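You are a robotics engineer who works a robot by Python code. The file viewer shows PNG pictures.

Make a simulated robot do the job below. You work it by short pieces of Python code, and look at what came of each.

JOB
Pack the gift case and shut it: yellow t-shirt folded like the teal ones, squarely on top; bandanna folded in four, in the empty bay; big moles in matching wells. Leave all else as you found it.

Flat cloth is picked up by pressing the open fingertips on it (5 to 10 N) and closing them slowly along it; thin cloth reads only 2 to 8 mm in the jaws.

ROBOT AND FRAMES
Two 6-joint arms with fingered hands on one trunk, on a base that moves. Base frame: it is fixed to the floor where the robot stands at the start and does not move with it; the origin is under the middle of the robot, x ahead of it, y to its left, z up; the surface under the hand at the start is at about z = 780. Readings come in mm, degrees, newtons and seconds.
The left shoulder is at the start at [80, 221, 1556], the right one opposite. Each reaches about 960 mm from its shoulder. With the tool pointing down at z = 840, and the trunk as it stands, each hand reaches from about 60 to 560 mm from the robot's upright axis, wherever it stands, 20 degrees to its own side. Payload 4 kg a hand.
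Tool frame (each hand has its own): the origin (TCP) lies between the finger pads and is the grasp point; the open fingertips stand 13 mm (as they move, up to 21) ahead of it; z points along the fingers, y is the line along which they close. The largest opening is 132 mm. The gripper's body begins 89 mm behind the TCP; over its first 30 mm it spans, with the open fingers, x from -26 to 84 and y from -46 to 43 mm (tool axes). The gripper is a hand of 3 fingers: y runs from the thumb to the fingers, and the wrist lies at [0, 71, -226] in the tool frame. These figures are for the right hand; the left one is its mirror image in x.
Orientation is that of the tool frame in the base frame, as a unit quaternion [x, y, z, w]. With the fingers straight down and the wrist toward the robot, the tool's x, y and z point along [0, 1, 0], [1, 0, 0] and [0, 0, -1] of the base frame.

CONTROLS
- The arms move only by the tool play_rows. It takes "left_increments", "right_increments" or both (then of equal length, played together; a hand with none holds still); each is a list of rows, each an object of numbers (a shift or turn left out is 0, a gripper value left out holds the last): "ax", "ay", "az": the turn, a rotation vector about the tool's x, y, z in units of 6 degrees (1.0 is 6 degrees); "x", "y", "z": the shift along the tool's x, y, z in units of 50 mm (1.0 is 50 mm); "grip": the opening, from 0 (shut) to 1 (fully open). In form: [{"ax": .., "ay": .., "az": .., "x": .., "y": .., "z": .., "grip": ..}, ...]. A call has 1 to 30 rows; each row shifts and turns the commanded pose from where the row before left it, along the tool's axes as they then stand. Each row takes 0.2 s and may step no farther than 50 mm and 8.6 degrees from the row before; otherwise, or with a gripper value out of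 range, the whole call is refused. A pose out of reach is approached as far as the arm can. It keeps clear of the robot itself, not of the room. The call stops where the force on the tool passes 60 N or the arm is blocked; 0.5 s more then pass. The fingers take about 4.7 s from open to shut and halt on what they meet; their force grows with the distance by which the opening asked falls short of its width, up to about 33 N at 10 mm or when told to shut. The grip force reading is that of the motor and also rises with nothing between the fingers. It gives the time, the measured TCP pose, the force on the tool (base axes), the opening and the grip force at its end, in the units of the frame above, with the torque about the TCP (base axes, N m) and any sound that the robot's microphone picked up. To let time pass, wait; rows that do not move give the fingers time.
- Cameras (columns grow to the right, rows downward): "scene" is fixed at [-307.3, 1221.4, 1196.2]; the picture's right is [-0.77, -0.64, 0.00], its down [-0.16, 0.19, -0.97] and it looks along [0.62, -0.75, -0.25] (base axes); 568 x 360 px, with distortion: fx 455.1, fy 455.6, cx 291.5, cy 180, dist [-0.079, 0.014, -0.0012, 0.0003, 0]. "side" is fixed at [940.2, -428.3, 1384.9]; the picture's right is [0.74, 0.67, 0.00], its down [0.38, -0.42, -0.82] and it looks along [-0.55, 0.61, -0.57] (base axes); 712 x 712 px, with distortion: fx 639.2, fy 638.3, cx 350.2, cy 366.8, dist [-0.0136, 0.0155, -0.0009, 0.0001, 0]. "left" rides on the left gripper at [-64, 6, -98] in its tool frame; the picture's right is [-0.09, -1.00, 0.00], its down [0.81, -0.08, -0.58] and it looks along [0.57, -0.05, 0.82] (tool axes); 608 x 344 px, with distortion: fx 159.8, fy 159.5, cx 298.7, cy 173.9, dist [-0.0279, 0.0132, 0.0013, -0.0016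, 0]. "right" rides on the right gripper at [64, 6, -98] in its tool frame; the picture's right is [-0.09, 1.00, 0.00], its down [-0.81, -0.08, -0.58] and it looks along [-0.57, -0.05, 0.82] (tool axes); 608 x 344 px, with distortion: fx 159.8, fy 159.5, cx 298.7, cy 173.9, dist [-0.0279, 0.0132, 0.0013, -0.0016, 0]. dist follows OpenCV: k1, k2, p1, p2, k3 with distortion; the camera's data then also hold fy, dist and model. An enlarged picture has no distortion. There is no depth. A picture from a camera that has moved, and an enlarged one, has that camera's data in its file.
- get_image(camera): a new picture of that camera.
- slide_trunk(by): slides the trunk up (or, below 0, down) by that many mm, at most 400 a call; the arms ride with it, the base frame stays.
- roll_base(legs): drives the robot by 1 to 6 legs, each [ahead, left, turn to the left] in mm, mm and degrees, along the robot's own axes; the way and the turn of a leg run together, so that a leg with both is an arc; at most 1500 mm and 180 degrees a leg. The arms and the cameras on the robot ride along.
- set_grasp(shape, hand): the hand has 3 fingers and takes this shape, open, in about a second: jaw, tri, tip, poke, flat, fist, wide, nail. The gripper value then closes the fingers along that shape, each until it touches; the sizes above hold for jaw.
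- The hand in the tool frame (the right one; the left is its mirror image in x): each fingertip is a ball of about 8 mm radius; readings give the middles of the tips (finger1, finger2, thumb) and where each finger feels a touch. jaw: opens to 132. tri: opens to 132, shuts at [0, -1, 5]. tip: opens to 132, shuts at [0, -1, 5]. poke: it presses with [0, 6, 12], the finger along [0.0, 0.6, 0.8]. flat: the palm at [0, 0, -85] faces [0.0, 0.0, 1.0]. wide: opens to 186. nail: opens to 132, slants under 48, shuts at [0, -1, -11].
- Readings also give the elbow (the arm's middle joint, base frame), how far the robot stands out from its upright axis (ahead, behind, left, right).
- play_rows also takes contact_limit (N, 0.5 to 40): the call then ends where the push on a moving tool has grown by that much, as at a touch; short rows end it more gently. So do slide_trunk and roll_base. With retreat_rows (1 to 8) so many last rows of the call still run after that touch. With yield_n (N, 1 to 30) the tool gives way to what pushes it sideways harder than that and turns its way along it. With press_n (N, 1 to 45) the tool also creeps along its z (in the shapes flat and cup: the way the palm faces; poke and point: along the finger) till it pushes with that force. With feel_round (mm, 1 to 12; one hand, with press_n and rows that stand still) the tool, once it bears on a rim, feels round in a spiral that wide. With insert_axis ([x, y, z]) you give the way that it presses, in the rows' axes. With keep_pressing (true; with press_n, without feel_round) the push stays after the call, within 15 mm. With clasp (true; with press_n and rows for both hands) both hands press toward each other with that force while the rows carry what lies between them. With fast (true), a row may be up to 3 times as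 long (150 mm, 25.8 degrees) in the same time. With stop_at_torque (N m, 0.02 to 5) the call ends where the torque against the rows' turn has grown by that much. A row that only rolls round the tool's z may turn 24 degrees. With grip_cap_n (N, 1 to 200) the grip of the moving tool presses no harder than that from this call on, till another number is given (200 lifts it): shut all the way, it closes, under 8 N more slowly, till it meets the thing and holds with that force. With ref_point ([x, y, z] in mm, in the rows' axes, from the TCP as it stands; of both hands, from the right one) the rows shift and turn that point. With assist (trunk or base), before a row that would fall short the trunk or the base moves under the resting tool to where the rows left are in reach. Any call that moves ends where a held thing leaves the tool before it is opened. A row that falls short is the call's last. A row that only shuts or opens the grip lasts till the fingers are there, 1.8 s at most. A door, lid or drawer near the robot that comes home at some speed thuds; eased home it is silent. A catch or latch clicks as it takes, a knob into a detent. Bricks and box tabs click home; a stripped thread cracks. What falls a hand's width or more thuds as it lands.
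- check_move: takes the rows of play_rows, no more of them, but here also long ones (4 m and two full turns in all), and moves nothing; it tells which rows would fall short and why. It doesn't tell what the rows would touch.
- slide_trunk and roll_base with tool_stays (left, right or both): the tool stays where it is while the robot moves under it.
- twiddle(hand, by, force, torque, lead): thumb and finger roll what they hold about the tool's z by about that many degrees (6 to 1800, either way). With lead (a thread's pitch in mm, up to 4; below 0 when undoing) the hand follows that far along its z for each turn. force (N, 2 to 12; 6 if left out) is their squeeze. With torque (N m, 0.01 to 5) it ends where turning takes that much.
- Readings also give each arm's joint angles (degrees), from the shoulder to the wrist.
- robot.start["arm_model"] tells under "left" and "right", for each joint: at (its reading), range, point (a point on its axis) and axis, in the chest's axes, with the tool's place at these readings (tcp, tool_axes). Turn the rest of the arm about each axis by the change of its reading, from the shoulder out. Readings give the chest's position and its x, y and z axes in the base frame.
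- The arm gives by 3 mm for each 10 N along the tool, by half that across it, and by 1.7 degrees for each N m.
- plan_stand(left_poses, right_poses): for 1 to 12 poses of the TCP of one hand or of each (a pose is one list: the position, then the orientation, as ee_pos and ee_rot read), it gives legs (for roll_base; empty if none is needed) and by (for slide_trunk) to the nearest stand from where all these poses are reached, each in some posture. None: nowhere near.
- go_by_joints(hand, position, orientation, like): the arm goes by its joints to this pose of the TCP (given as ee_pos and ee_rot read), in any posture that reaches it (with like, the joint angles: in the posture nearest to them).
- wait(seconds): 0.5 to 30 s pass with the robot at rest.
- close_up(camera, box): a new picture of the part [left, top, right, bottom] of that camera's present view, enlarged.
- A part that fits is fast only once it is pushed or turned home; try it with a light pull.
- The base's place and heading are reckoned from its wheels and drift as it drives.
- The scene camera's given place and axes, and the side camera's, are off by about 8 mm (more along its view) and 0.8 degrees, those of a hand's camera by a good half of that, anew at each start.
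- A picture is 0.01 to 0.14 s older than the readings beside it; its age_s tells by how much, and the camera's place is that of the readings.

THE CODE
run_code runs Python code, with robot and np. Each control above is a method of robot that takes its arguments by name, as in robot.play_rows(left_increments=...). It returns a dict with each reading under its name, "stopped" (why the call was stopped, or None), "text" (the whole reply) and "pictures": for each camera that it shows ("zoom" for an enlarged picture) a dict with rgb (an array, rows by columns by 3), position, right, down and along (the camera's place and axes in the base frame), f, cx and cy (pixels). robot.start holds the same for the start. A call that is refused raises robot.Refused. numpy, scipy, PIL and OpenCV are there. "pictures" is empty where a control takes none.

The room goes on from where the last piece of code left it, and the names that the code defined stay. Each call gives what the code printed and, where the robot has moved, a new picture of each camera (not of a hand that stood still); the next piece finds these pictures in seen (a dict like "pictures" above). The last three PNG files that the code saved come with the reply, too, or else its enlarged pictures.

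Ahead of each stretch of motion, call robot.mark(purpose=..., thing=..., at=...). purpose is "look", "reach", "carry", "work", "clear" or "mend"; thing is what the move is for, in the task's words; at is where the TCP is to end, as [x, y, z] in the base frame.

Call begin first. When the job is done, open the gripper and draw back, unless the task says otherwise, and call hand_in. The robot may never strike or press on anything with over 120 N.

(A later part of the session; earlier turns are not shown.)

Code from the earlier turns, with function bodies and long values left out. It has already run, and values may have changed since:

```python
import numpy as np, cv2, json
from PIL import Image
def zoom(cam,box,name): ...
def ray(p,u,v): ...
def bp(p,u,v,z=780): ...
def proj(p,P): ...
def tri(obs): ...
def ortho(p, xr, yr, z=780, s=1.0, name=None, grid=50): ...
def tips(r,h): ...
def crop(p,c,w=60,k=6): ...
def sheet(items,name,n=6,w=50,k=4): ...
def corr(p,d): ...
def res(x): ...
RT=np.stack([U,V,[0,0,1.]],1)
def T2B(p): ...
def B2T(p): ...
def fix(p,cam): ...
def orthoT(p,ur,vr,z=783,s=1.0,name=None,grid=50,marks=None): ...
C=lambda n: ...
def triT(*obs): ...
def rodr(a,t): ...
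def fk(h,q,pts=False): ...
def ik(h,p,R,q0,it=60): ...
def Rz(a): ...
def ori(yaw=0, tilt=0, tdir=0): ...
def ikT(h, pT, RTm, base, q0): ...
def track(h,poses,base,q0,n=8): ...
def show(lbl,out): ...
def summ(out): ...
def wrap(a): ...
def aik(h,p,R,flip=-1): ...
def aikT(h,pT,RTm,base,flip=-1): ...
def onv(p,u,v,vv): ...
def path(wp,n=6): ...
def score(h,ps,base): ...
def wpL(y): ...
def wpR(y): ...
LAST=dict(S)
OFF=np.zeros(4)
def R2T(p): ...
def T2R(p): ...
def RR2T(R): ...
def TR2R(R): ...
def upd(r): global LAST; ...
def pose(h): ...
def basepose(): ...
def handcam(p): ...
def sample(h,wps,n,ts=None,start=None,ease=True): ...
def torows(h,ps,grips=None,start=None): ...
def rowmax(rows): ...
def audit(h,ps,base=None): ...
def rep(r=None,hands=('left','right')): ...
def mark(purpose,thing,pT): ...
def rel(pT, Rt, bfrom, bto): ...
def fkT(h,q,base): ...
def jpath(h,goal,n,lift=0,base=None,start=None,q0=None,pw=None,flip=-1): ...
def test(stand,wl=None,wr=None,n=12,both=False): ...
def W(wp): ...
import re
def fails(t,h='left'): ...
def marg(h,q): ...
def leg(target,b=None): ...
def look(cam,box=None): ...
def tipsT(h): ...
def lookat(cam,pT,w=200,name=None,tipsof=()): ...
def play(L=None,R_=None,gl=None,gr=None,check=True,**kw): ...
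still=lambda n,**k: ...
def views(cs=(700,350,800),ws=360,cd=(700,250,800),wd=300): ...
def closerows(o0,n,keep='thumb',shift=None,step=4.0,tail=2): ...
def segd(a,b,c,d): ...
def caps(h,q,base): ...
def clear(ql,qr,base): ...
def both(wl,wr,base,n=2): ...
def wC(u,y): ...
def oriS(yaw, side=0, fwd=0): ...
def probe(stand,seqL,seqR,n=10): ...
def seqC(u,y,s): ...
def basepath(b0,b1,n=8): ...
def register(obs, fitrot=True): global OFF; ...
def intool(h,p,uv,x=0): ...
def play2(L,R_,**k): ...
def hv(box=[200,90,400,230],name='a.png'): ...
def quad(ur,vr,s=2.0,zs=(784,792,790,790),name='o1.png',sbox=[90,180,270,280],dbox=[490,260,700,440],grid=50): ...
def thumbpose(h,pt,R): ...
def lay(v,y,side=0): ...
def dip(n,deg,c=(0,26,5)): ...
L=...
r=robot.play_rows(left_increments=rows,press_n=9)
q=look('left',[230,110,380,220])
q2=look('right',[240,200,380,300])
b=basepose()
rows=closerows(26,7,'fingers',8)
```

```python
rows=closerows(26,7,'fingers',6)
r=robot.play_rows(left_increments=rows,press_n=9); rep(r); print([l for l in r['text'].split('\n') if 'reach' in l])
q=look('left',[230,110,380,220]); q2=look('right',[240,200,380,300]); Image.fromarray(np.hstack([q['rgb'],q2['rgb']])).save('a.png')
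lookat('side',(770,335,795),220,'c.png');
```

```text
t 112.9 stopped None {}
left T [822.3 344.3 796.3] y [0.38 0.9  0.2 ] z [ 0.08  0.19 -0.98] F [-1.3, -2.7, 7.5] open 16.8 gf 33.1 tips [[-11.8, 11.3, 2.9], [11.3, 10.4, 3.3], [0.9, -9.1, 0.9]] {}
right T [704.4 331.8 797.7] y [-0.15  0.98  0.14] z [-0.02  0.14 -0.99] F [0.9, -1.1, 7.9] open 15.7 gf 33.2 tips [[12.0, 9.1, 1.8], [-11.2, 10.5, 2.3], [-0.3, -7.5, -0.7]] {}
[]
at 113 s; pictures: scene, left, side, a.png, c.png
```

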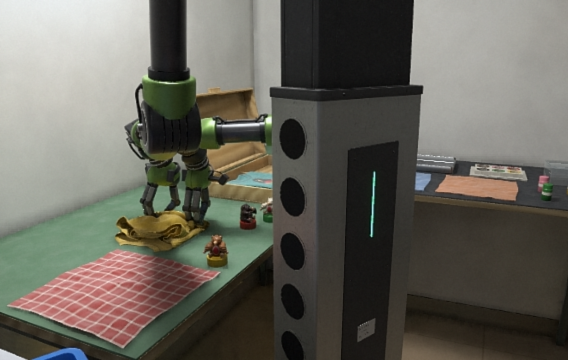

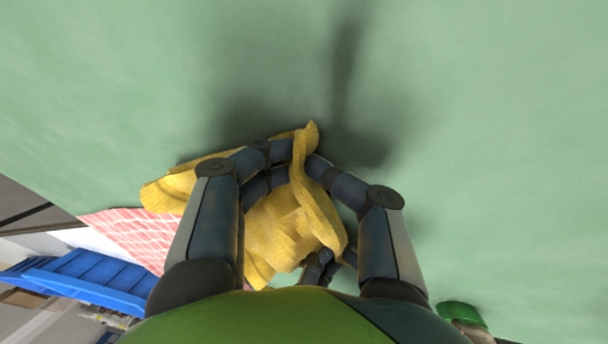

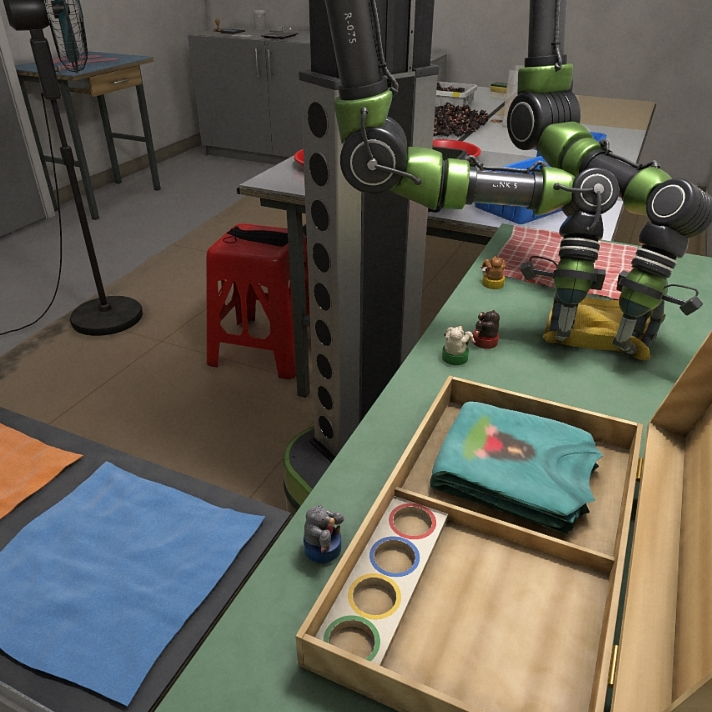

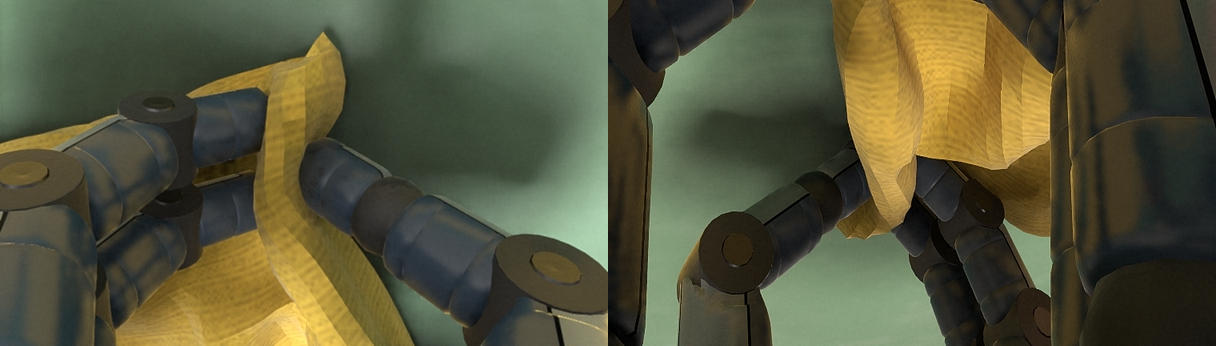

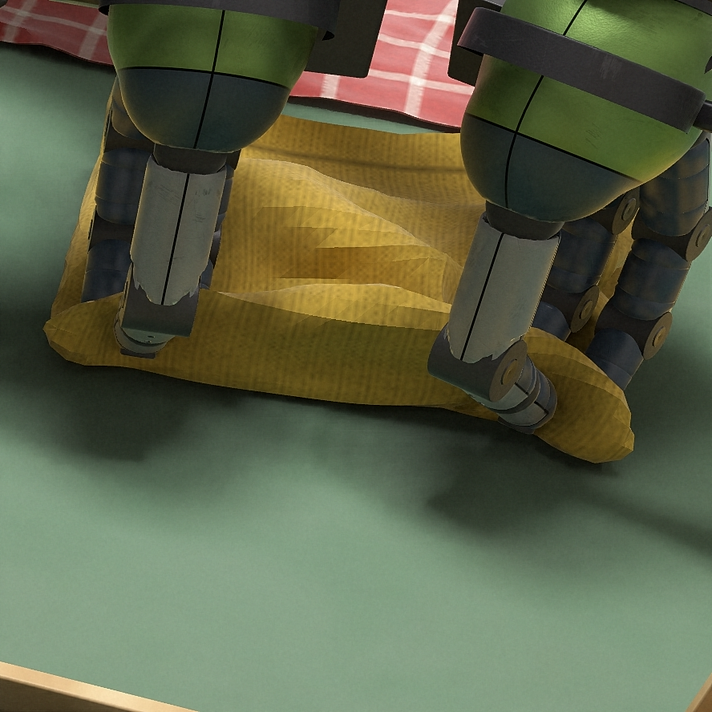

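```python
SP=120
def pair(c,phi,fwd=0,dz=0,sl=0,sr=0,yl=60,yr=92):
    e=np.array([np.cos(np.radians(phi)),np.sin(np.radians(phi)),0]); c=np.array(c,float); Q=rodr(e,np.radians(-fwd))
    return (c+e*SP/2-[0,0,dz/2],Q@oriS(phi+yl,sl)),(c-e*SP/2+[0,0,dz/2],Q@oriS(phi+yr,sr))
print(np.round(pair((763,338,800),6,-10)[0][1][:,2],2),np.round(pair((763,338,800),90,30)[0][1][:,2],2))
B3=(135,-58,-10,1575); b=basepose(); b2=b[:3]+(1575,)
st=[(pose(h)[0]+[0,0,115],pose(h)[1]) for h in('left','right')]
wp=[pair((775,338,985),20,-4,4,3,-3),pair((815,345,1035),47,0,8,2,-2),pair((865,352,1050),74,0,10)]
L=sample('left',[w[0] for w in wp],20,start=st[0]);R_=sample('right',[w[1] for w in wp],20,start=st[1])
ql=audit('left',L,b2);qr=audit('right',R_,b2); print([round(clear(x,y,b2)) for x,y in zip(ql,qr)])
for s in basepath(b2,B3,6):
    print(np.round(s),[np.round(rel(*w,s,b2)[0]).tolist() for w in wp[-1]])
for yl,yr in [(60,92),(57,90)]:
    seq=[pair(c,93,f,0,0,0,yl,yr) for c,f in [((700,-29,1050),0),((800,-29,1020),3),((770,-29,940),12),((700,-29,870),24),((650,-29,838),30),((630,-29,850),25),((600,-29,900),15)]]
    print([round(marg('left',aikT('left',*s[0],B3))) for s in seq],[round(marg('right',aikT('right',*s[1],B3))) for s in seq],[round(clear(aikT('left',*s[0],B3),aikT('right',*s[1],B3),B3)) for s in seq])
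```

```text
[-0.02  0.17 -0.98] [ 0.5  -0.   -0.87]
left margin 9.6 maxstep [1. 1. 3. 3. 2. 4.] end q [ -1.  -4. 113.  12. -70. 162.]
right margin 16.1 maxstep [1. 1. 2. 2. 2. 6.] end q [ -37.   13.   93.  -16.  -69. -156.]
[-7, -1, 4, 11, 18, 26, 34, 41, 42, 41, 40, 40, 39, 38, 36, 35, 34, 33, 32, 32]
[ 355.  467.  -27. 1575.] [[882.0, 410.0, 1045.0], [848.0, 294.0, 1055.0]]
[ 308.  385.  -25. 1575.] [[836.0, 354.0, 1045.0], [809.0, 237.0, 1055.0]]
[ 264.  300.  -22. 1575.] [[794.0, 296.0, 1045.0], [772.0, 178.0, 1055.0]]
[ 225.  213.  -19. 1575.] [[754.0, 236.0, 1045.0], [739.0, 117.0, 1055.0]]
[ 191.  124.  -16. 1575.] [[717.0, 174.0, 1045.0], [708.0, 54.0, 1055.0]]
[ 160.   34.  -13. 1575.] [[684.0, 110.0, 1045.0], [681.0, -10.0, 1055.0]]
[ 135.  -58.  -10. 1575.] [[654.0, 45.0, 1045.0], [657.0, -75.0, 1055.0]]
[7, 12, 16, 17, 12, 9, 1] [11, 12, 26, 29, 26, 27, 22] [31, 31, 31, 32, 32, 32, 32]
[10, 16, 21, 18, -7, 3, 5] [14, 15, 29, 29, 26, 27, 22] [31, 31, 31, 32, 32, 32, 32]
at 113 s; pictures: none, as the robot has not moved
```

```python
mark('carry','yellow t-shirt',(882,410,1045))
r=robot.slide_trunk(by=115); rep(r)
assert min(LAST['left_opening'],LAST['right_opening'])>10
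wp=[pair((775,338,985),20,-4,4,3,-3),pair((815,345,1035),47,0,8,2,-2,59,91),pair((865,352,1050),74,0,10,0,0,58,91)]
L=sample('left',[w[0] for w in wp],22);R_=sample('right',[w[1] for w in wp],22)
play2(L,R_)
hv([100,0,500,290]); lookat('scene',(865,352,950),420,'b.png'); lookat('side',(850,340,950),330,'c.png');
```

```text
t 115.1 stopped None {}
left T [822.8 345.6 908. ] y [0.38 0.9  0.2 ] z [ 0.08  0.19 -0.98] F [-1.6, -0.8, -0.5] open 16.4 gf 33.4 tips [[-11.8, 11.4, 3.1], [11.3, 10.4, 3.3], [0.9, -9.1, 0.9]] {}
right T [704.5 332.4 909.5] y [-0.15  0.98  0.14] z [-0.02  0.14 -0.99] F [0.8, 0.3, -0.5] open 15.4 gf 32.8 tips [[12.0, 9.1, 1.8], [-11.2, 10.5, 2.3], [-0.3, -7.5, -0.7]] {}
left margin 11.9 maxstep [1. 1. 3. 2. 2. 3.] end q [ -1.  -4. 112.  13. -70. 160.]
right margin 17.3 maxstep [1. 1. 2. 2. 2. 5.] end q [ -37.   13.   93.  -17.  -70. -155.]
clear -7
t 120.0 stopped None {}
left T [ 882.2  409.7 1044.8] y [-0.67  0.75 -0.  ] z [-0. -0. -1.] F [0.0, -2.6, 0.1] open 15.7 gf 33.3 tips [[-12.0, 10.2, 1.8], [11.3, 10.4, 3.3], [-0.2, -8.2, 0.2]] {}
right T [ 848.2  295.  1054.5] y [-0.97  0.26 -0.  ] z [ 0.  0. -1.] F [-0.6, 2.9, -0.7] open 12.9 gf 32.9 tips [[12.0, 9.3, 2.8], [-11.8, 9.7, 2.8], [0.8, -6.2, -1.3]] {}
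["left joints allow a turn about the tool's z of: [80.0, -10.0]", "right joints allow a turn about the tool's z of: [80.0, -10.0]"]
at 121 s; pictures: scene, right, left, side, a.png, b.png, c.png
```

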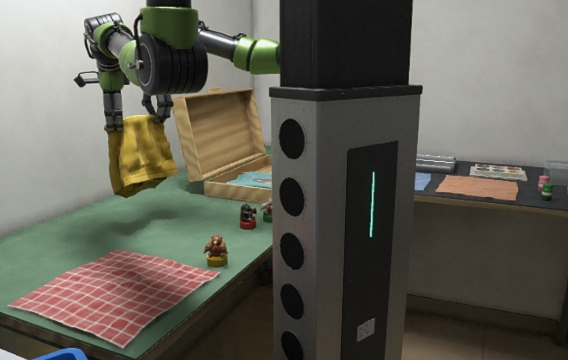

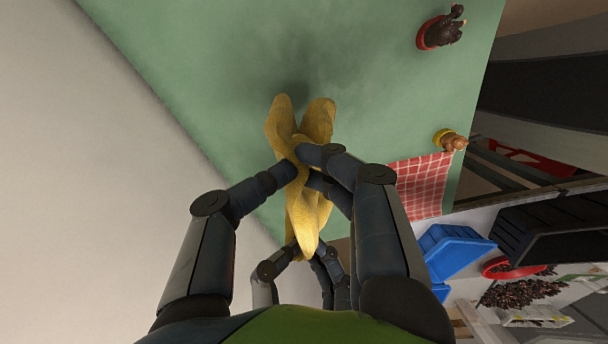

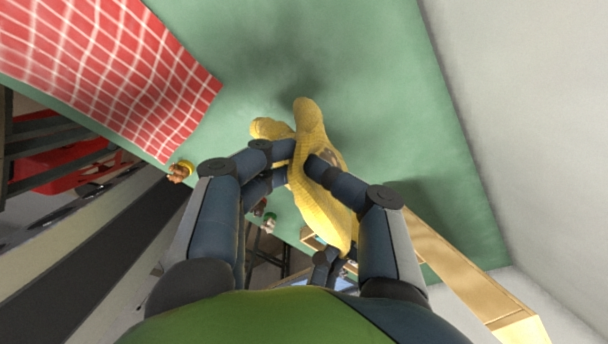

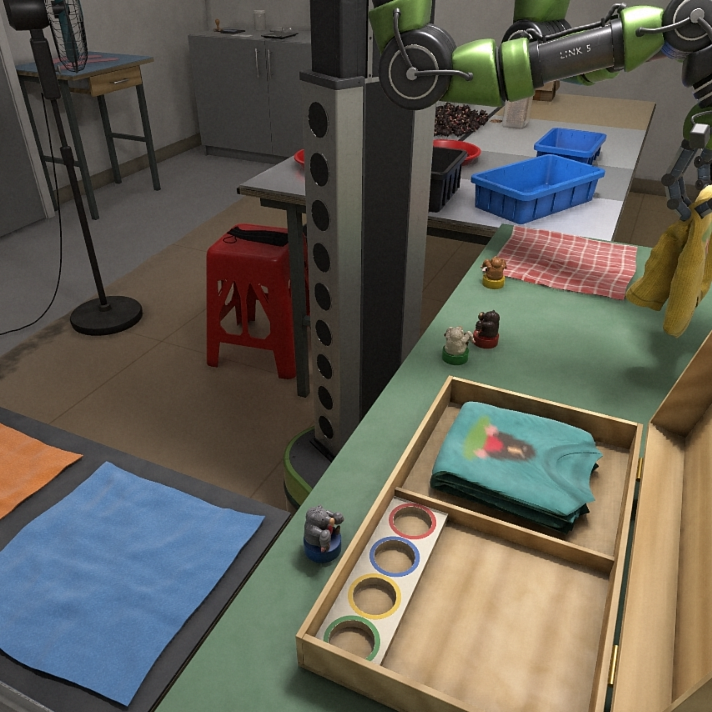

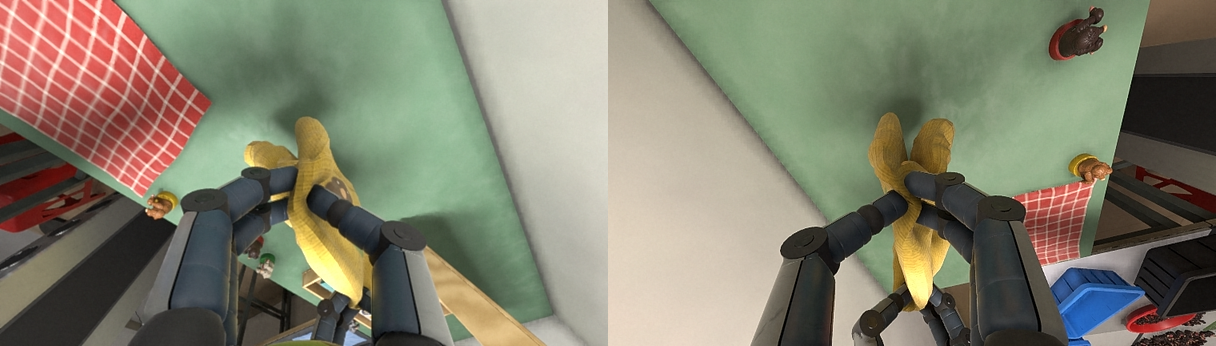

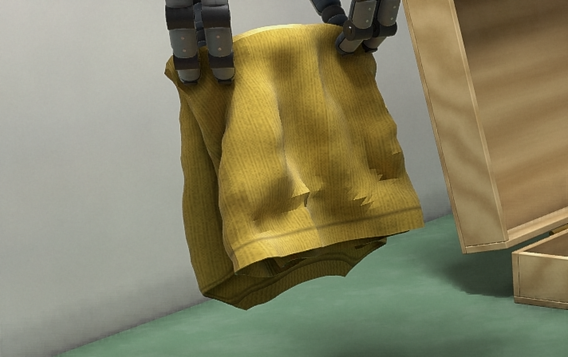

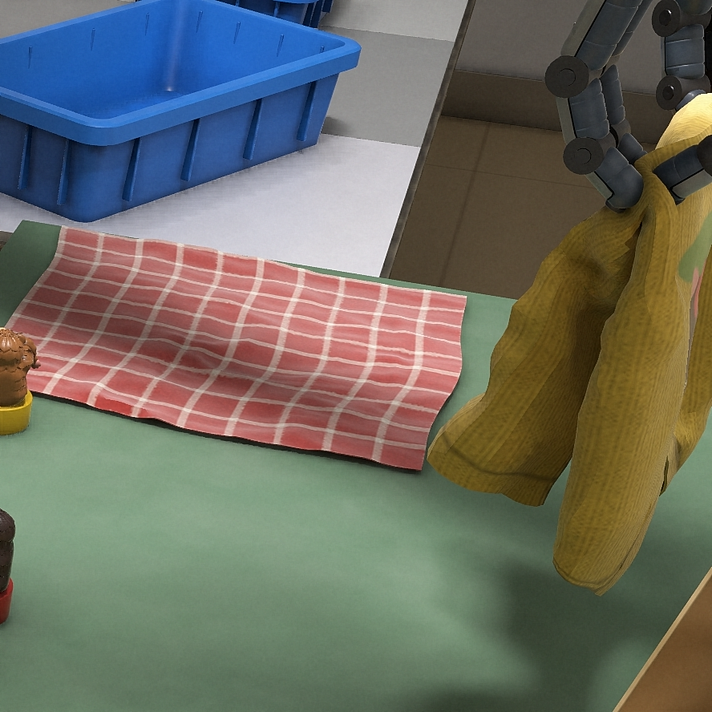

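```python
hb=lookat('scene',(865,352,950),420,'b.png'); hc=lookat('side',(850,340,950),330,'c.png')
def tT(*obs):
    X,e=tri(obs); return np.round(B2T(X),1).tolist(),np.round(np.abs(np.array(e)).max(),1)
for nm,s in [('hemR',(424,226)),('hemL',(236,272)),('shR',(386,241)),('colR',(345,275)),('colL',(246,309)),('shL',(205,294))]:
    print(nm,[(t,tT((hb,*s),(hc,*t))) for t in [(428,458),(545,503),(556,572),(598,594),(662,493)] if tT((hb,*s),(hc,*t))[1]<14])
q=look('left',[230,70,390,200]); q2=look('right',[230,70,390,200]); Image.fromarray(np.hstack([q['rgb'],q2['rgb']])).save('a.png')
```

```text
hemR [((428, 458), ([790.1, 290.0, 908.2], np.float64(0.2)))]
hemL [((662, 493), ([901.3, 374.1, 876.4], np.float64(8.1)))]
shR [((428, 458), ([795.2, 322.7, 898.4], np.float64(13.1))), ((545, 503), ([839.3, 283.5, 894.2], np.float64(13.4))), ((556, 572), ([854.9, 256.0, 881.1], np.float64(0.8))), ((598, 594), ([870.3, 241.4, 878.8], np.float64(7.3)))]
colR [((545, 503), ([843.9, 327.2, 874.7], np.float64(8.1))), ((556, 572), ([860.3, 299.7, 860.5], np.float64(6.4))), ((598, 594), ([876.5, 285.1, 857.7], np.float64(1.5)))]
colL []
shL [((662, 493), ([905.4, 402.0, 864.5], np.float64(10.7)))]
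at 121 s; pictures: b.png, c.png, a.png
```

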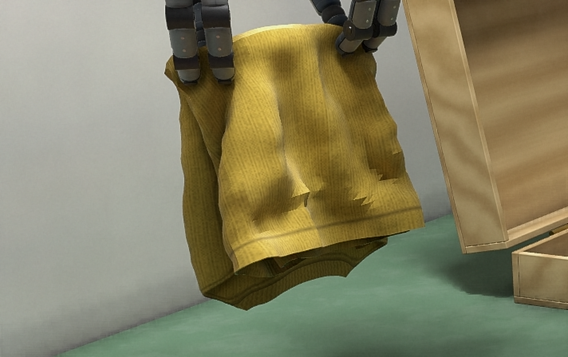

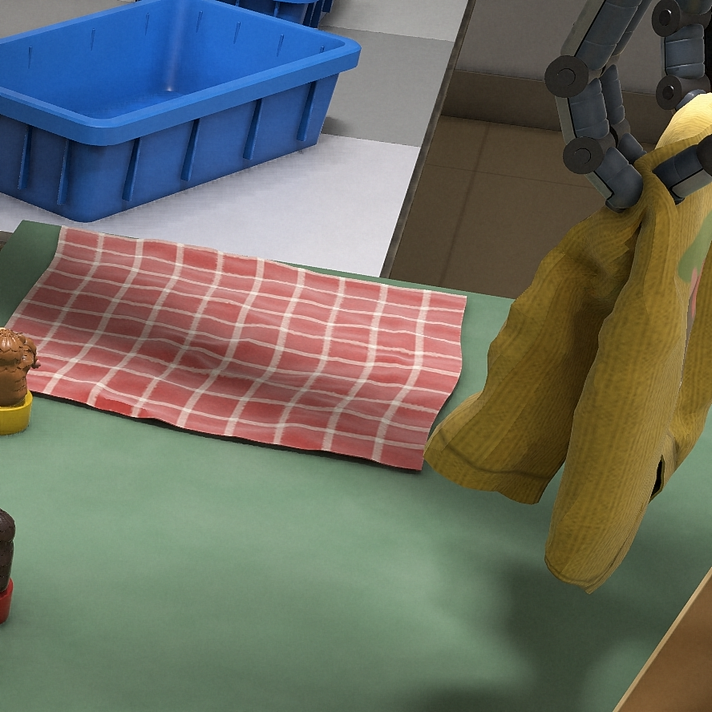

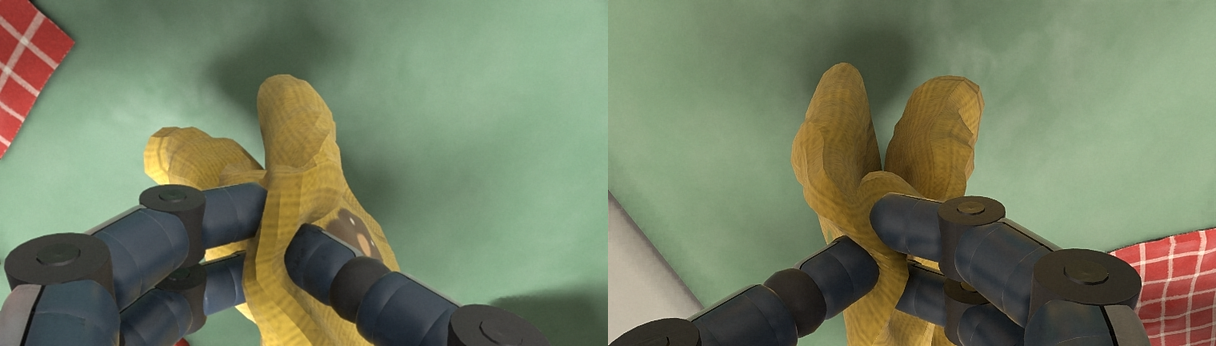

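```python
def pairframe():
    pl,pr=pose('left')[0],pose('right')[0]; c=(pl+pr)/2; e=pl-pr; e[2]=0; e/=np.linalg.norm(e); return c,e,np.array([e[1],-e[0],0])
def onplane(p,uv,n_off):
    c,e,n=pairframe(); o=B2T(p['position']); r=RT.T@ray(p,*uv); X=o+r*((c-o)@n+n_off)/(r@n); return np.round([(X-c)@e,(X-c)@n,X[2]-c[2]])
for nm,s,o in [('hemR',(424,226),-55),('hemL',(236,272),-55),('hemL',(236,272),-40),('shR',(386,241),17),('colR',(345,275),29),('colL',(246,309),29),('colL',(246,309),15),('shL',(205,294),17),('shL',(205,294),5),('topL',(166,70),0)]: print(nm,onplane(hb,s,o))
ql=look('left',[230,70,390,200]); qr=look('right',[230,70,390,200])
c,e,n=pairframe()
for nm,obs in [('hemL',[(hb,236,272),(ql,147,140)]),('shL',[(hb,205,294),(ql,275,76)]),('shR',[(hb,386,241),(qr,237,64)])]:
    X,er=tT(*obs); X=np.array(X); print(nm,np.round([(X-c)@e,(X-c)@n,X[2]-c[2]]),er)
```

```text
hemR [ -81.  -55. -141.]
hemL [  81.  -55. -144.]
hemL [  73.  -40. -149.]
shR [ -95.   17. -168.]
colR [ -61.   29. -192.]
colL [  29.   29. -200.]
colL [  37.   15. -196.]
shL [  67.   17. -177.]
shL [  74.    5. -174.]
topL [89.  0. -5.]
hemL [  85.  -66. -141.] 3.5
shL [  74.    9. -175.] 3.6
shR [ -90.   17. -167.] 5.7
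at 121 s; pictures: 274_zoom.png, 275_zoom.png
```

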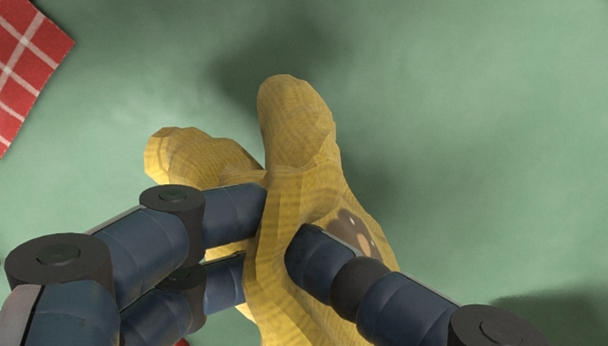

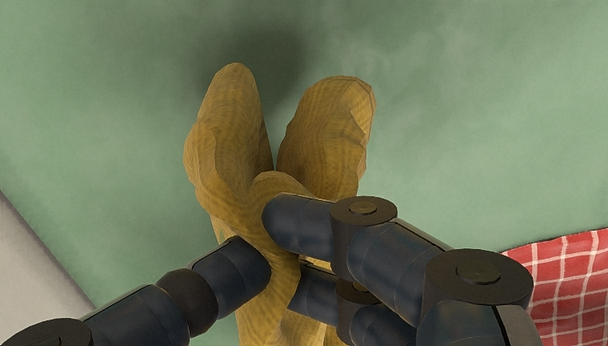

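```python
mark('carry','yellow t-shirt',(655,45,1048))
SP=116.5
w=pair((865,352,1050),73,0,4,0,0,58,91)
play(sample('left',[w[0]],2,ease=False),sample('right',[w[1]],2,ease=False))
r=robot.roll_base(legs=[leg(B3)]); rep(r); print(basepose())
a=lookat('side',(655,-15,1000),330,'a.png',('left','right'))
b_=lookat('scene',(655,-15,980),420,'b.png',('left','right'))
```

```text
t 121.9 stopped None {}
left T [ 881.8  408.  1048.1] y [-0.66  0.75  0.  ] z [ 0.    0.01 -1.  ] F [-0.1, -1.1, -0.7] open 15.7 gf 33.5 tips [[-12.0, 10.2, 1.8], [11.3, 10.4, 3.3], [-0.2, -8.2, 0.2]] {}
right T [ 848.   296.6 1052.2] y [-0.96  0.27  0.  ] z [-0.   -0.01 -1.  ] F [-0.6, 1.6, -0.9] open 12.6 gf 32.8 tips [[12.0, 9.3, 2.8], [-11.8, 9.7, 2.8], [0.8, -6.2, -1.3]] {}
["left joints allow a turn about the tool's z of: [80.0, -10.0]", "right joints allow a turn about the tool's z of: [80.0, -10.0]"]
t 125.5 stopped None {}
left T [ 653.8   33.5 1047.7] y [-0.85  0.53  0.  ] z [-0.    0.01 -1.  ] F [0.9, -1.9, -0.3] open 15.7 gf 33.4 tips [[-12.0, 10.2, 1.8], [10.8, 10.0, 2.0], [-0.2, -8.2, 0.2]] {}
right T [ 654.1  -83.3 1052.3] y [-1.   -0.02  0.  ] z [-0.   -0.01 -1.  ] F [-0.7, 1.8, -1.4] open 12.6 gf 33.3 tips [[12.0, 9.3, 2.8], [-11.8, 9.7, 2.8], [0.5, -5.2, -0.8]] {}
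(np.float64(134.89101264674238), np.float64(-72.91080806539962), np.float64(-10.440016285961967), 1575.2)
at 126 s; pictures: scene, right, left, side, a.png, b.png
```

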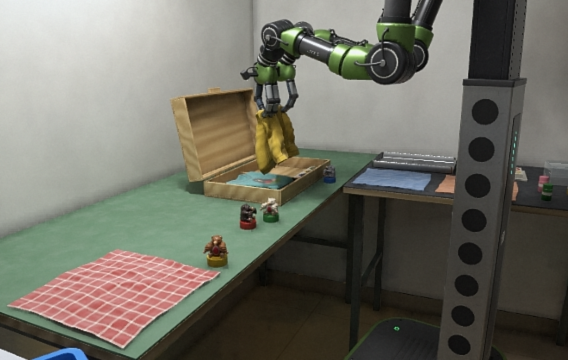

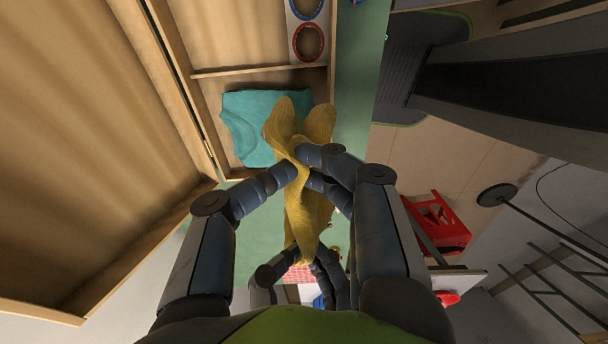

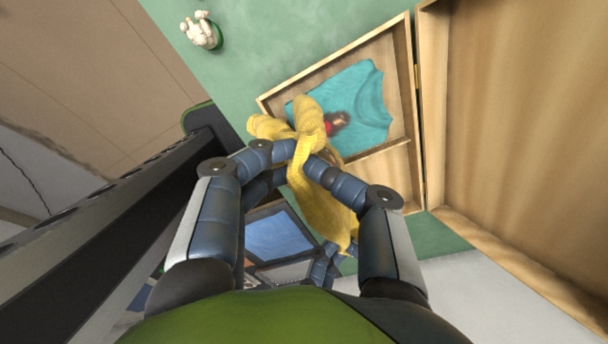

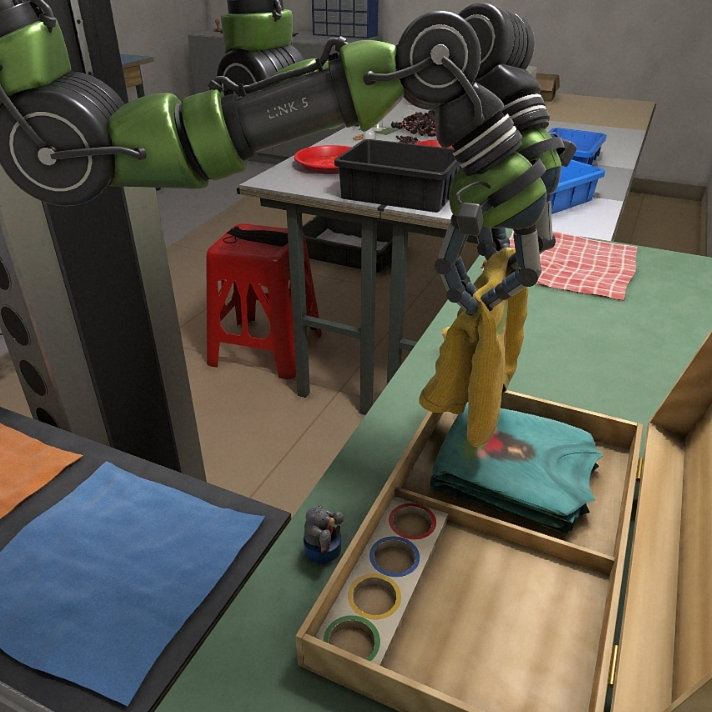

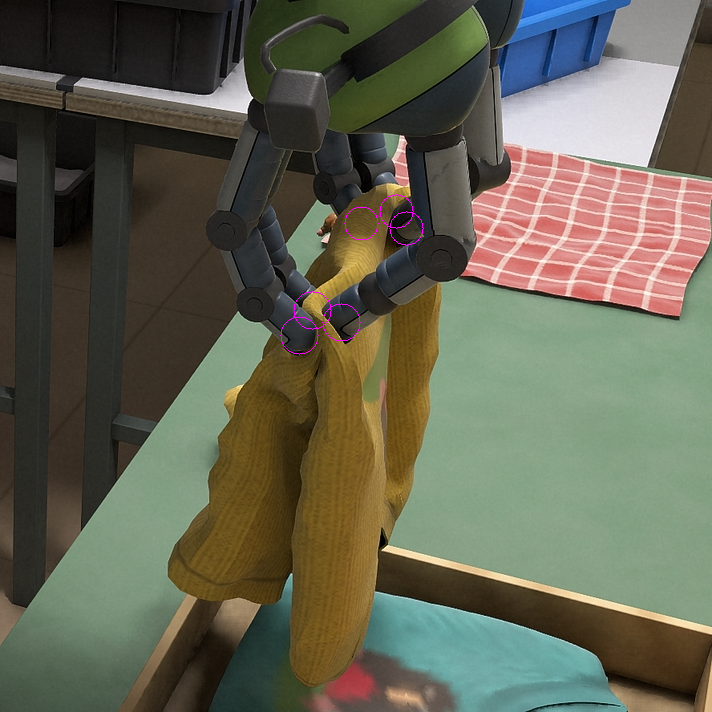

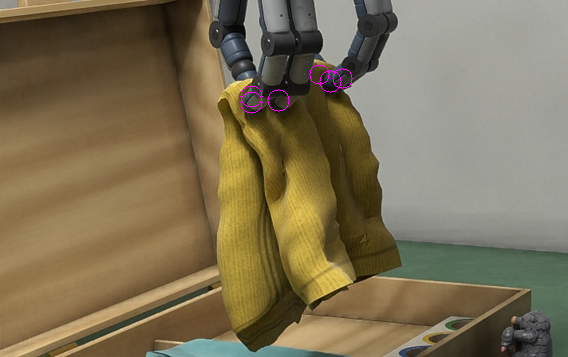

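```python
rim=[(581,81),(582,-385),(851,81),(851,-385)]
c=orthoT(look('left',[230,0,450,230]),(540,900),(-220,130),s=1.9,z=831,marks=rim); d=orthoT(look('right',[170,0,390,230]),(540,900),(-220,130),s=1.9,z=831,marks=rim)
Image.fromarray(np.hstack([c,d])).save('o1.png')
a=lookat('side',(655,-75,1050),130,'a.png',('right',))
b_=lookat('scene',(655,-25,1060),260,'b.png',('left','right'))
for p in (a,b_): print([np.round(proj(p,T2B(T))[0]).tolist() for h in ('left','right') for T in tipsT(h)])
```

```text
[[498.0, 112.0], [418.0, 140.0], [522.0, 151.0], [274.0, 399.0], [306.0, 342.0], [372.0, 369.0]]
[[221.0, 229.0], [264.0, 227.0], [222.0, 220.0], [366.0, 191.0], [348.0, 196.0], [329.0, 185.0]]
at 126 s; pictures: o1.png, a.png, b.png
```

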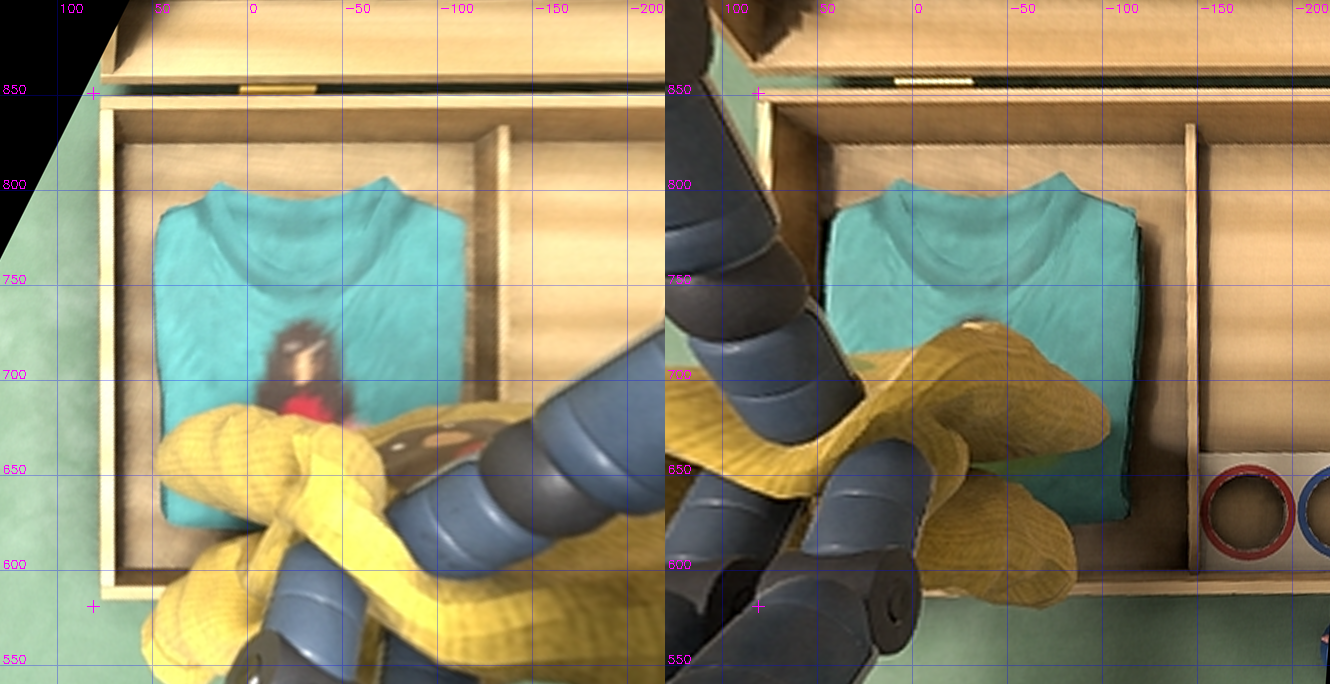

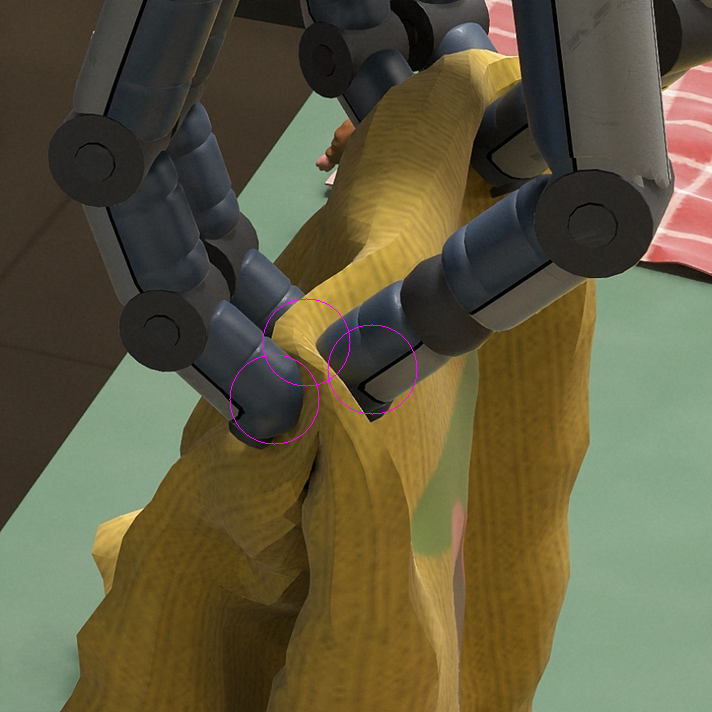

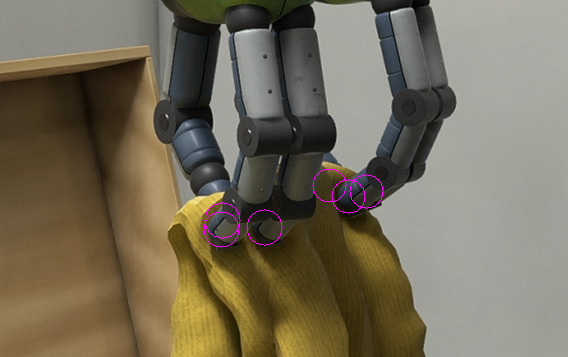

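```python
OFF[0]-=2.5; OFF[1]+=1
SP=118
mark('carry','yellow t-shirt',(808,30,1028))
wp=[pair((735,-27,1045),90,16,4,0,0,60,91),pair((808,-28,1030),90,32,3,0,0,63,90)]
L=sample('left',[w[0] for w in wp],13);R_=sample('right',[w[1] for w in wp],13)
play2(L,R_)
robot.wait(seconds=0.8)
hb=lookat('scene',(800,-29,930),460,'b.png'); hc=lookat('side',(790,-29,920),330,'c.png'); hv([150,20,450,260]);
```

```text
left margin 14.3 maxstep [0. 0. 2. 1. 4. 1.] end q [  0.   1.  93.  18. -25. 146.]
right margin 19.9 maxstep [0. 1. 3. 5. 4. 5.] end q [ -36.   20.   67.  -56.  -29. -119.]
clear 27
t 129.0 stopped None {}
left T [ 807.    29.1 1029.1] y [-0.76  0.45 -0.47] z [ 0.53  0.   -0.85] F [0.0, -0.7, -0.6] open 15.0 gf 32.4 tips [[-12.0, 10.2, 1.8], [12.5, 9.2, 2.8], [-0.2, -8.2, 0.2]] {}
right T [ 807.5  -88.5 1032.1] y [-0.85  0.   -0.53] z [ 0.53  0.   -0.85] F [0.2, 1.4, -0.1] open 12.6 gf 33.4 tips [[12.8, 8.8, 1.9], [-11.8, 9.7, 2.8], [0.5, -5.2, -0.8]] {}
["left joints allow a turn about the tool's z of: [220.0, 0.0]", "right joints allow a turn about the tool's z of: [60.0, -10.0]"]
at 130 s; pictures: scene, right, left, side, b.png, c.png, a.png
```

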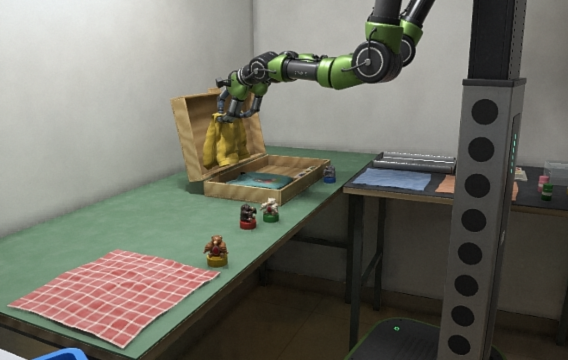

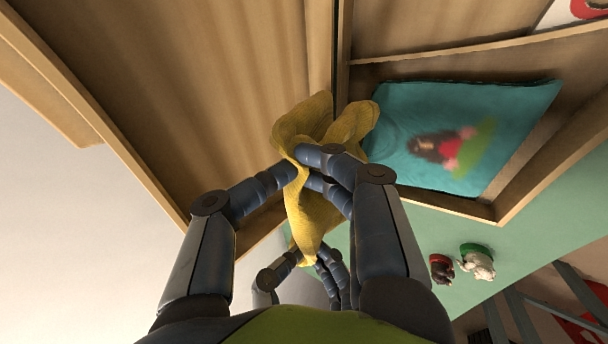

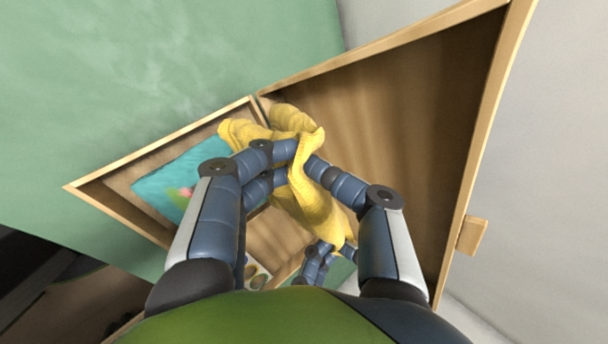

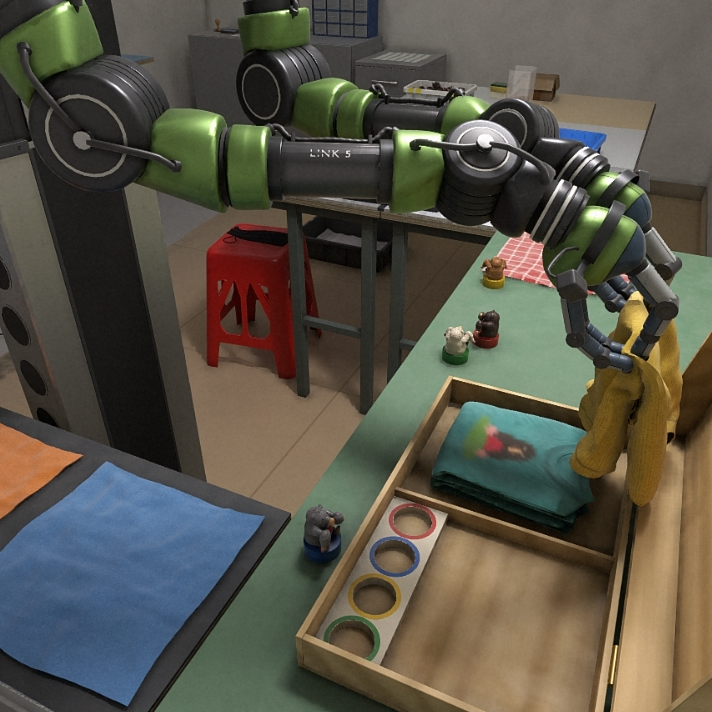

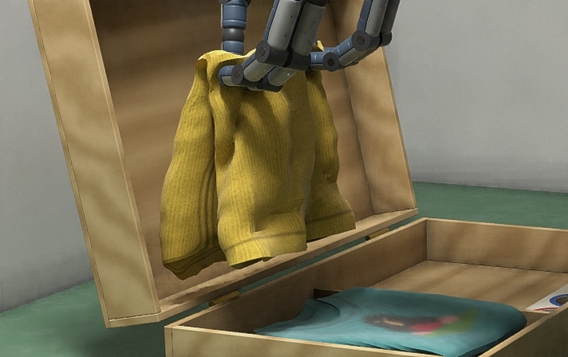

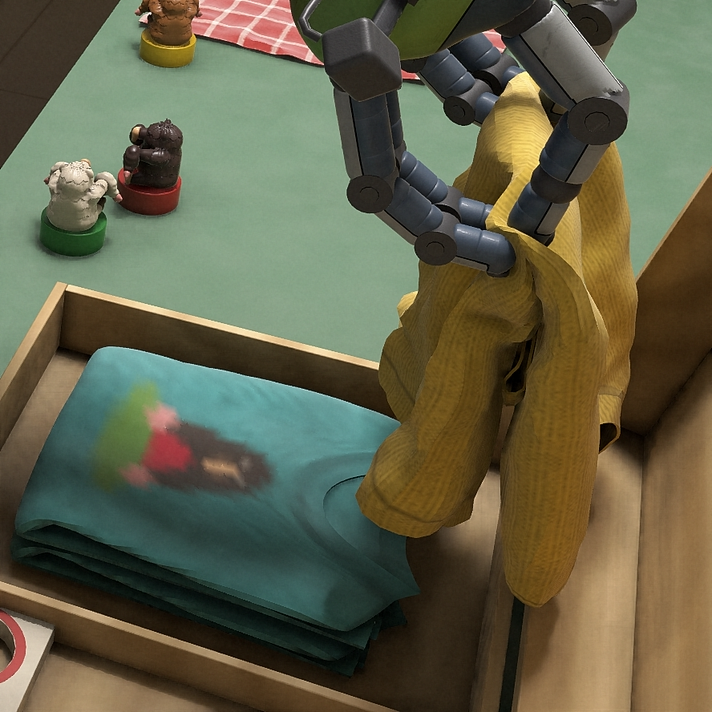

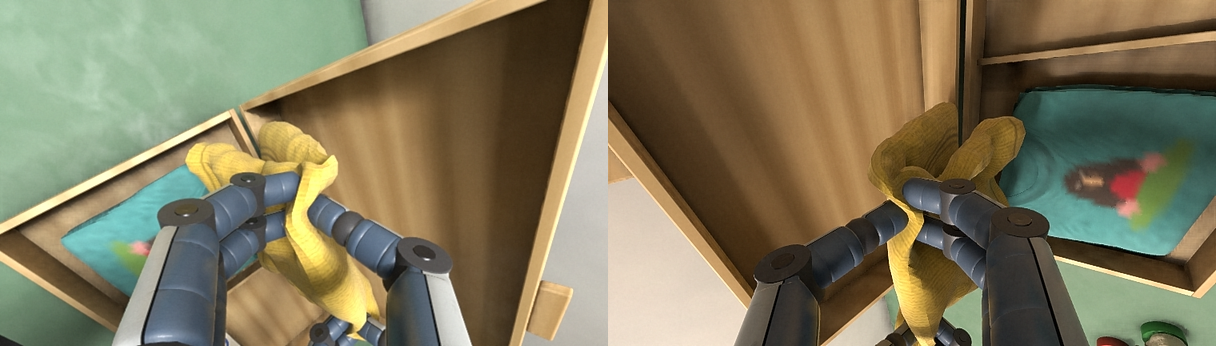

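```python
qr=look('right',[150,20,450,260]); ql=look('left',[150,20,450,260])
print('hemR',tT((hb,356,229),(hc,357,500)), tT((hb,356,229),(hc,357,500),(qr,414,122)))
print('shR',tT((hc,540,605),(qr,345,103)))
print('shL',tT((hb,163,264),(ql,270,122)),'hemL',tT((hb,232,266),(ql,188,148)))
print('hem mid',tT((hb,306,250),(hc,382,380)))
def onv2(p,uv,vv): return onv(p,*uv,vv)
print(onv2(hb,(183,279),20),onv2(hb,(232,266),45),onv2(hb,(306,250),-20))
```

```text
hemR ([774.4, -95.9, 880.5], np.float64(0.4)) ([777.8, -100.4, 881.4], np.float64(6.8))
shR ([855.0, -114.2, 866.0], np.float64(4.7))
shL ([871.5, 52.0, 872.3], np.float64(1.8)) hemL ([788.2, 70.6, 882.2], np.float64(6.4))
hem mid ([771.0, -3.5, 881.3], np.float64(0.8))
[873.1  20.  852.6] [810.1  45.  874.6] [780. -20. 877.]
at 130 s; pictures: 294_zoom.png, 295_zoom.png
```

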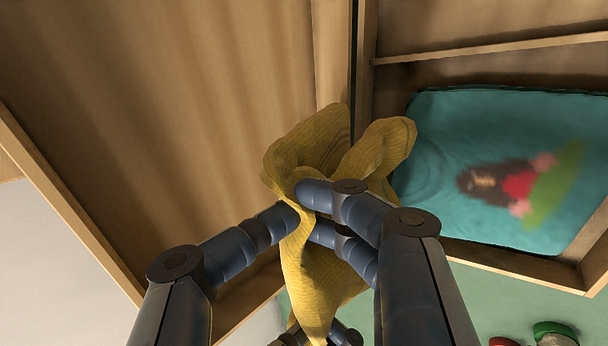

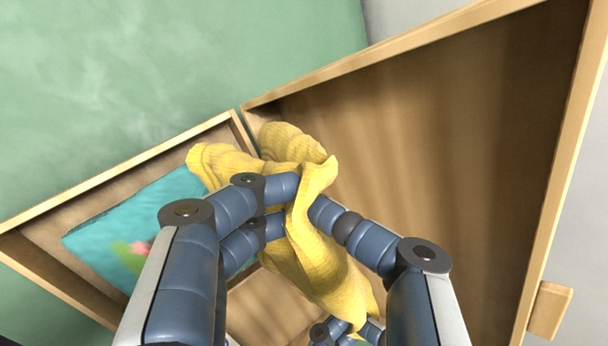

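```python
mark('carry','yellow t-shirt',(700,30,938))
wp=[pair(c,90,f,dz,0,0,63,90) for c,f,dz in [((812,-29,985),35,3),((800,-29,962),36,3),((755,-29,958),35,2),((705,-29,940),33,2)]]
ts=[.28,.47,.72,1]
L=sample('left',[w[0] for w in wp],20,ts=ts);R_=sample('right',[w[1] for w in wp],20,ts=ts)
play2(L,R_)
hb=lookat('scene',(760,-29,880),400,'b.png'); hc=lookat('side',(750,-29,870),320,'c.png'); hv([100,20,450,260]);
```

```text
left margin 11.9 maxstep [0. 2. 2. 5. 2. 5.] end q [ -3. -12.  90.  29.  -8. 135.]
right margin 26.1 maxstep [1. 2. 3. 5. 1. 6.] end q [-42.   8.  68. -80. -30. -91.]
clear 29
t 134.6 stopped None {}
left T [705.9  30.  938.8] y [-0.74  0.45 -0.49] z [ 0.55  0.   -0.84] F [0.3, -0.5, -0.8] open 15.0 gf 32.9 tips [[-12.1, 9.2, 1.9], [12.5, 9.2, 2.8], [-0.2, -8.2, 0.2]] {}
right T [704.6 -87.9 940.8] y [-0.83  0.   -0.55] z [ 0.55 -0.   -0.83] F [0.2, 1.4, -0.1] open 11.5 gf 32.8 tips [[12.1, 8.2, 3.2], [-11.8, 9.7, 2.8], [0.5, -5.2, -0.8]] {}
["left joints allow a turn about the tool's z of: [0.0, 0.0]", "right joints allow a turn about the tool's z of: [60.0, -20.0]"]
at 135 s; pictures: scene, right, left, side, b.png, c.png, a.png
```

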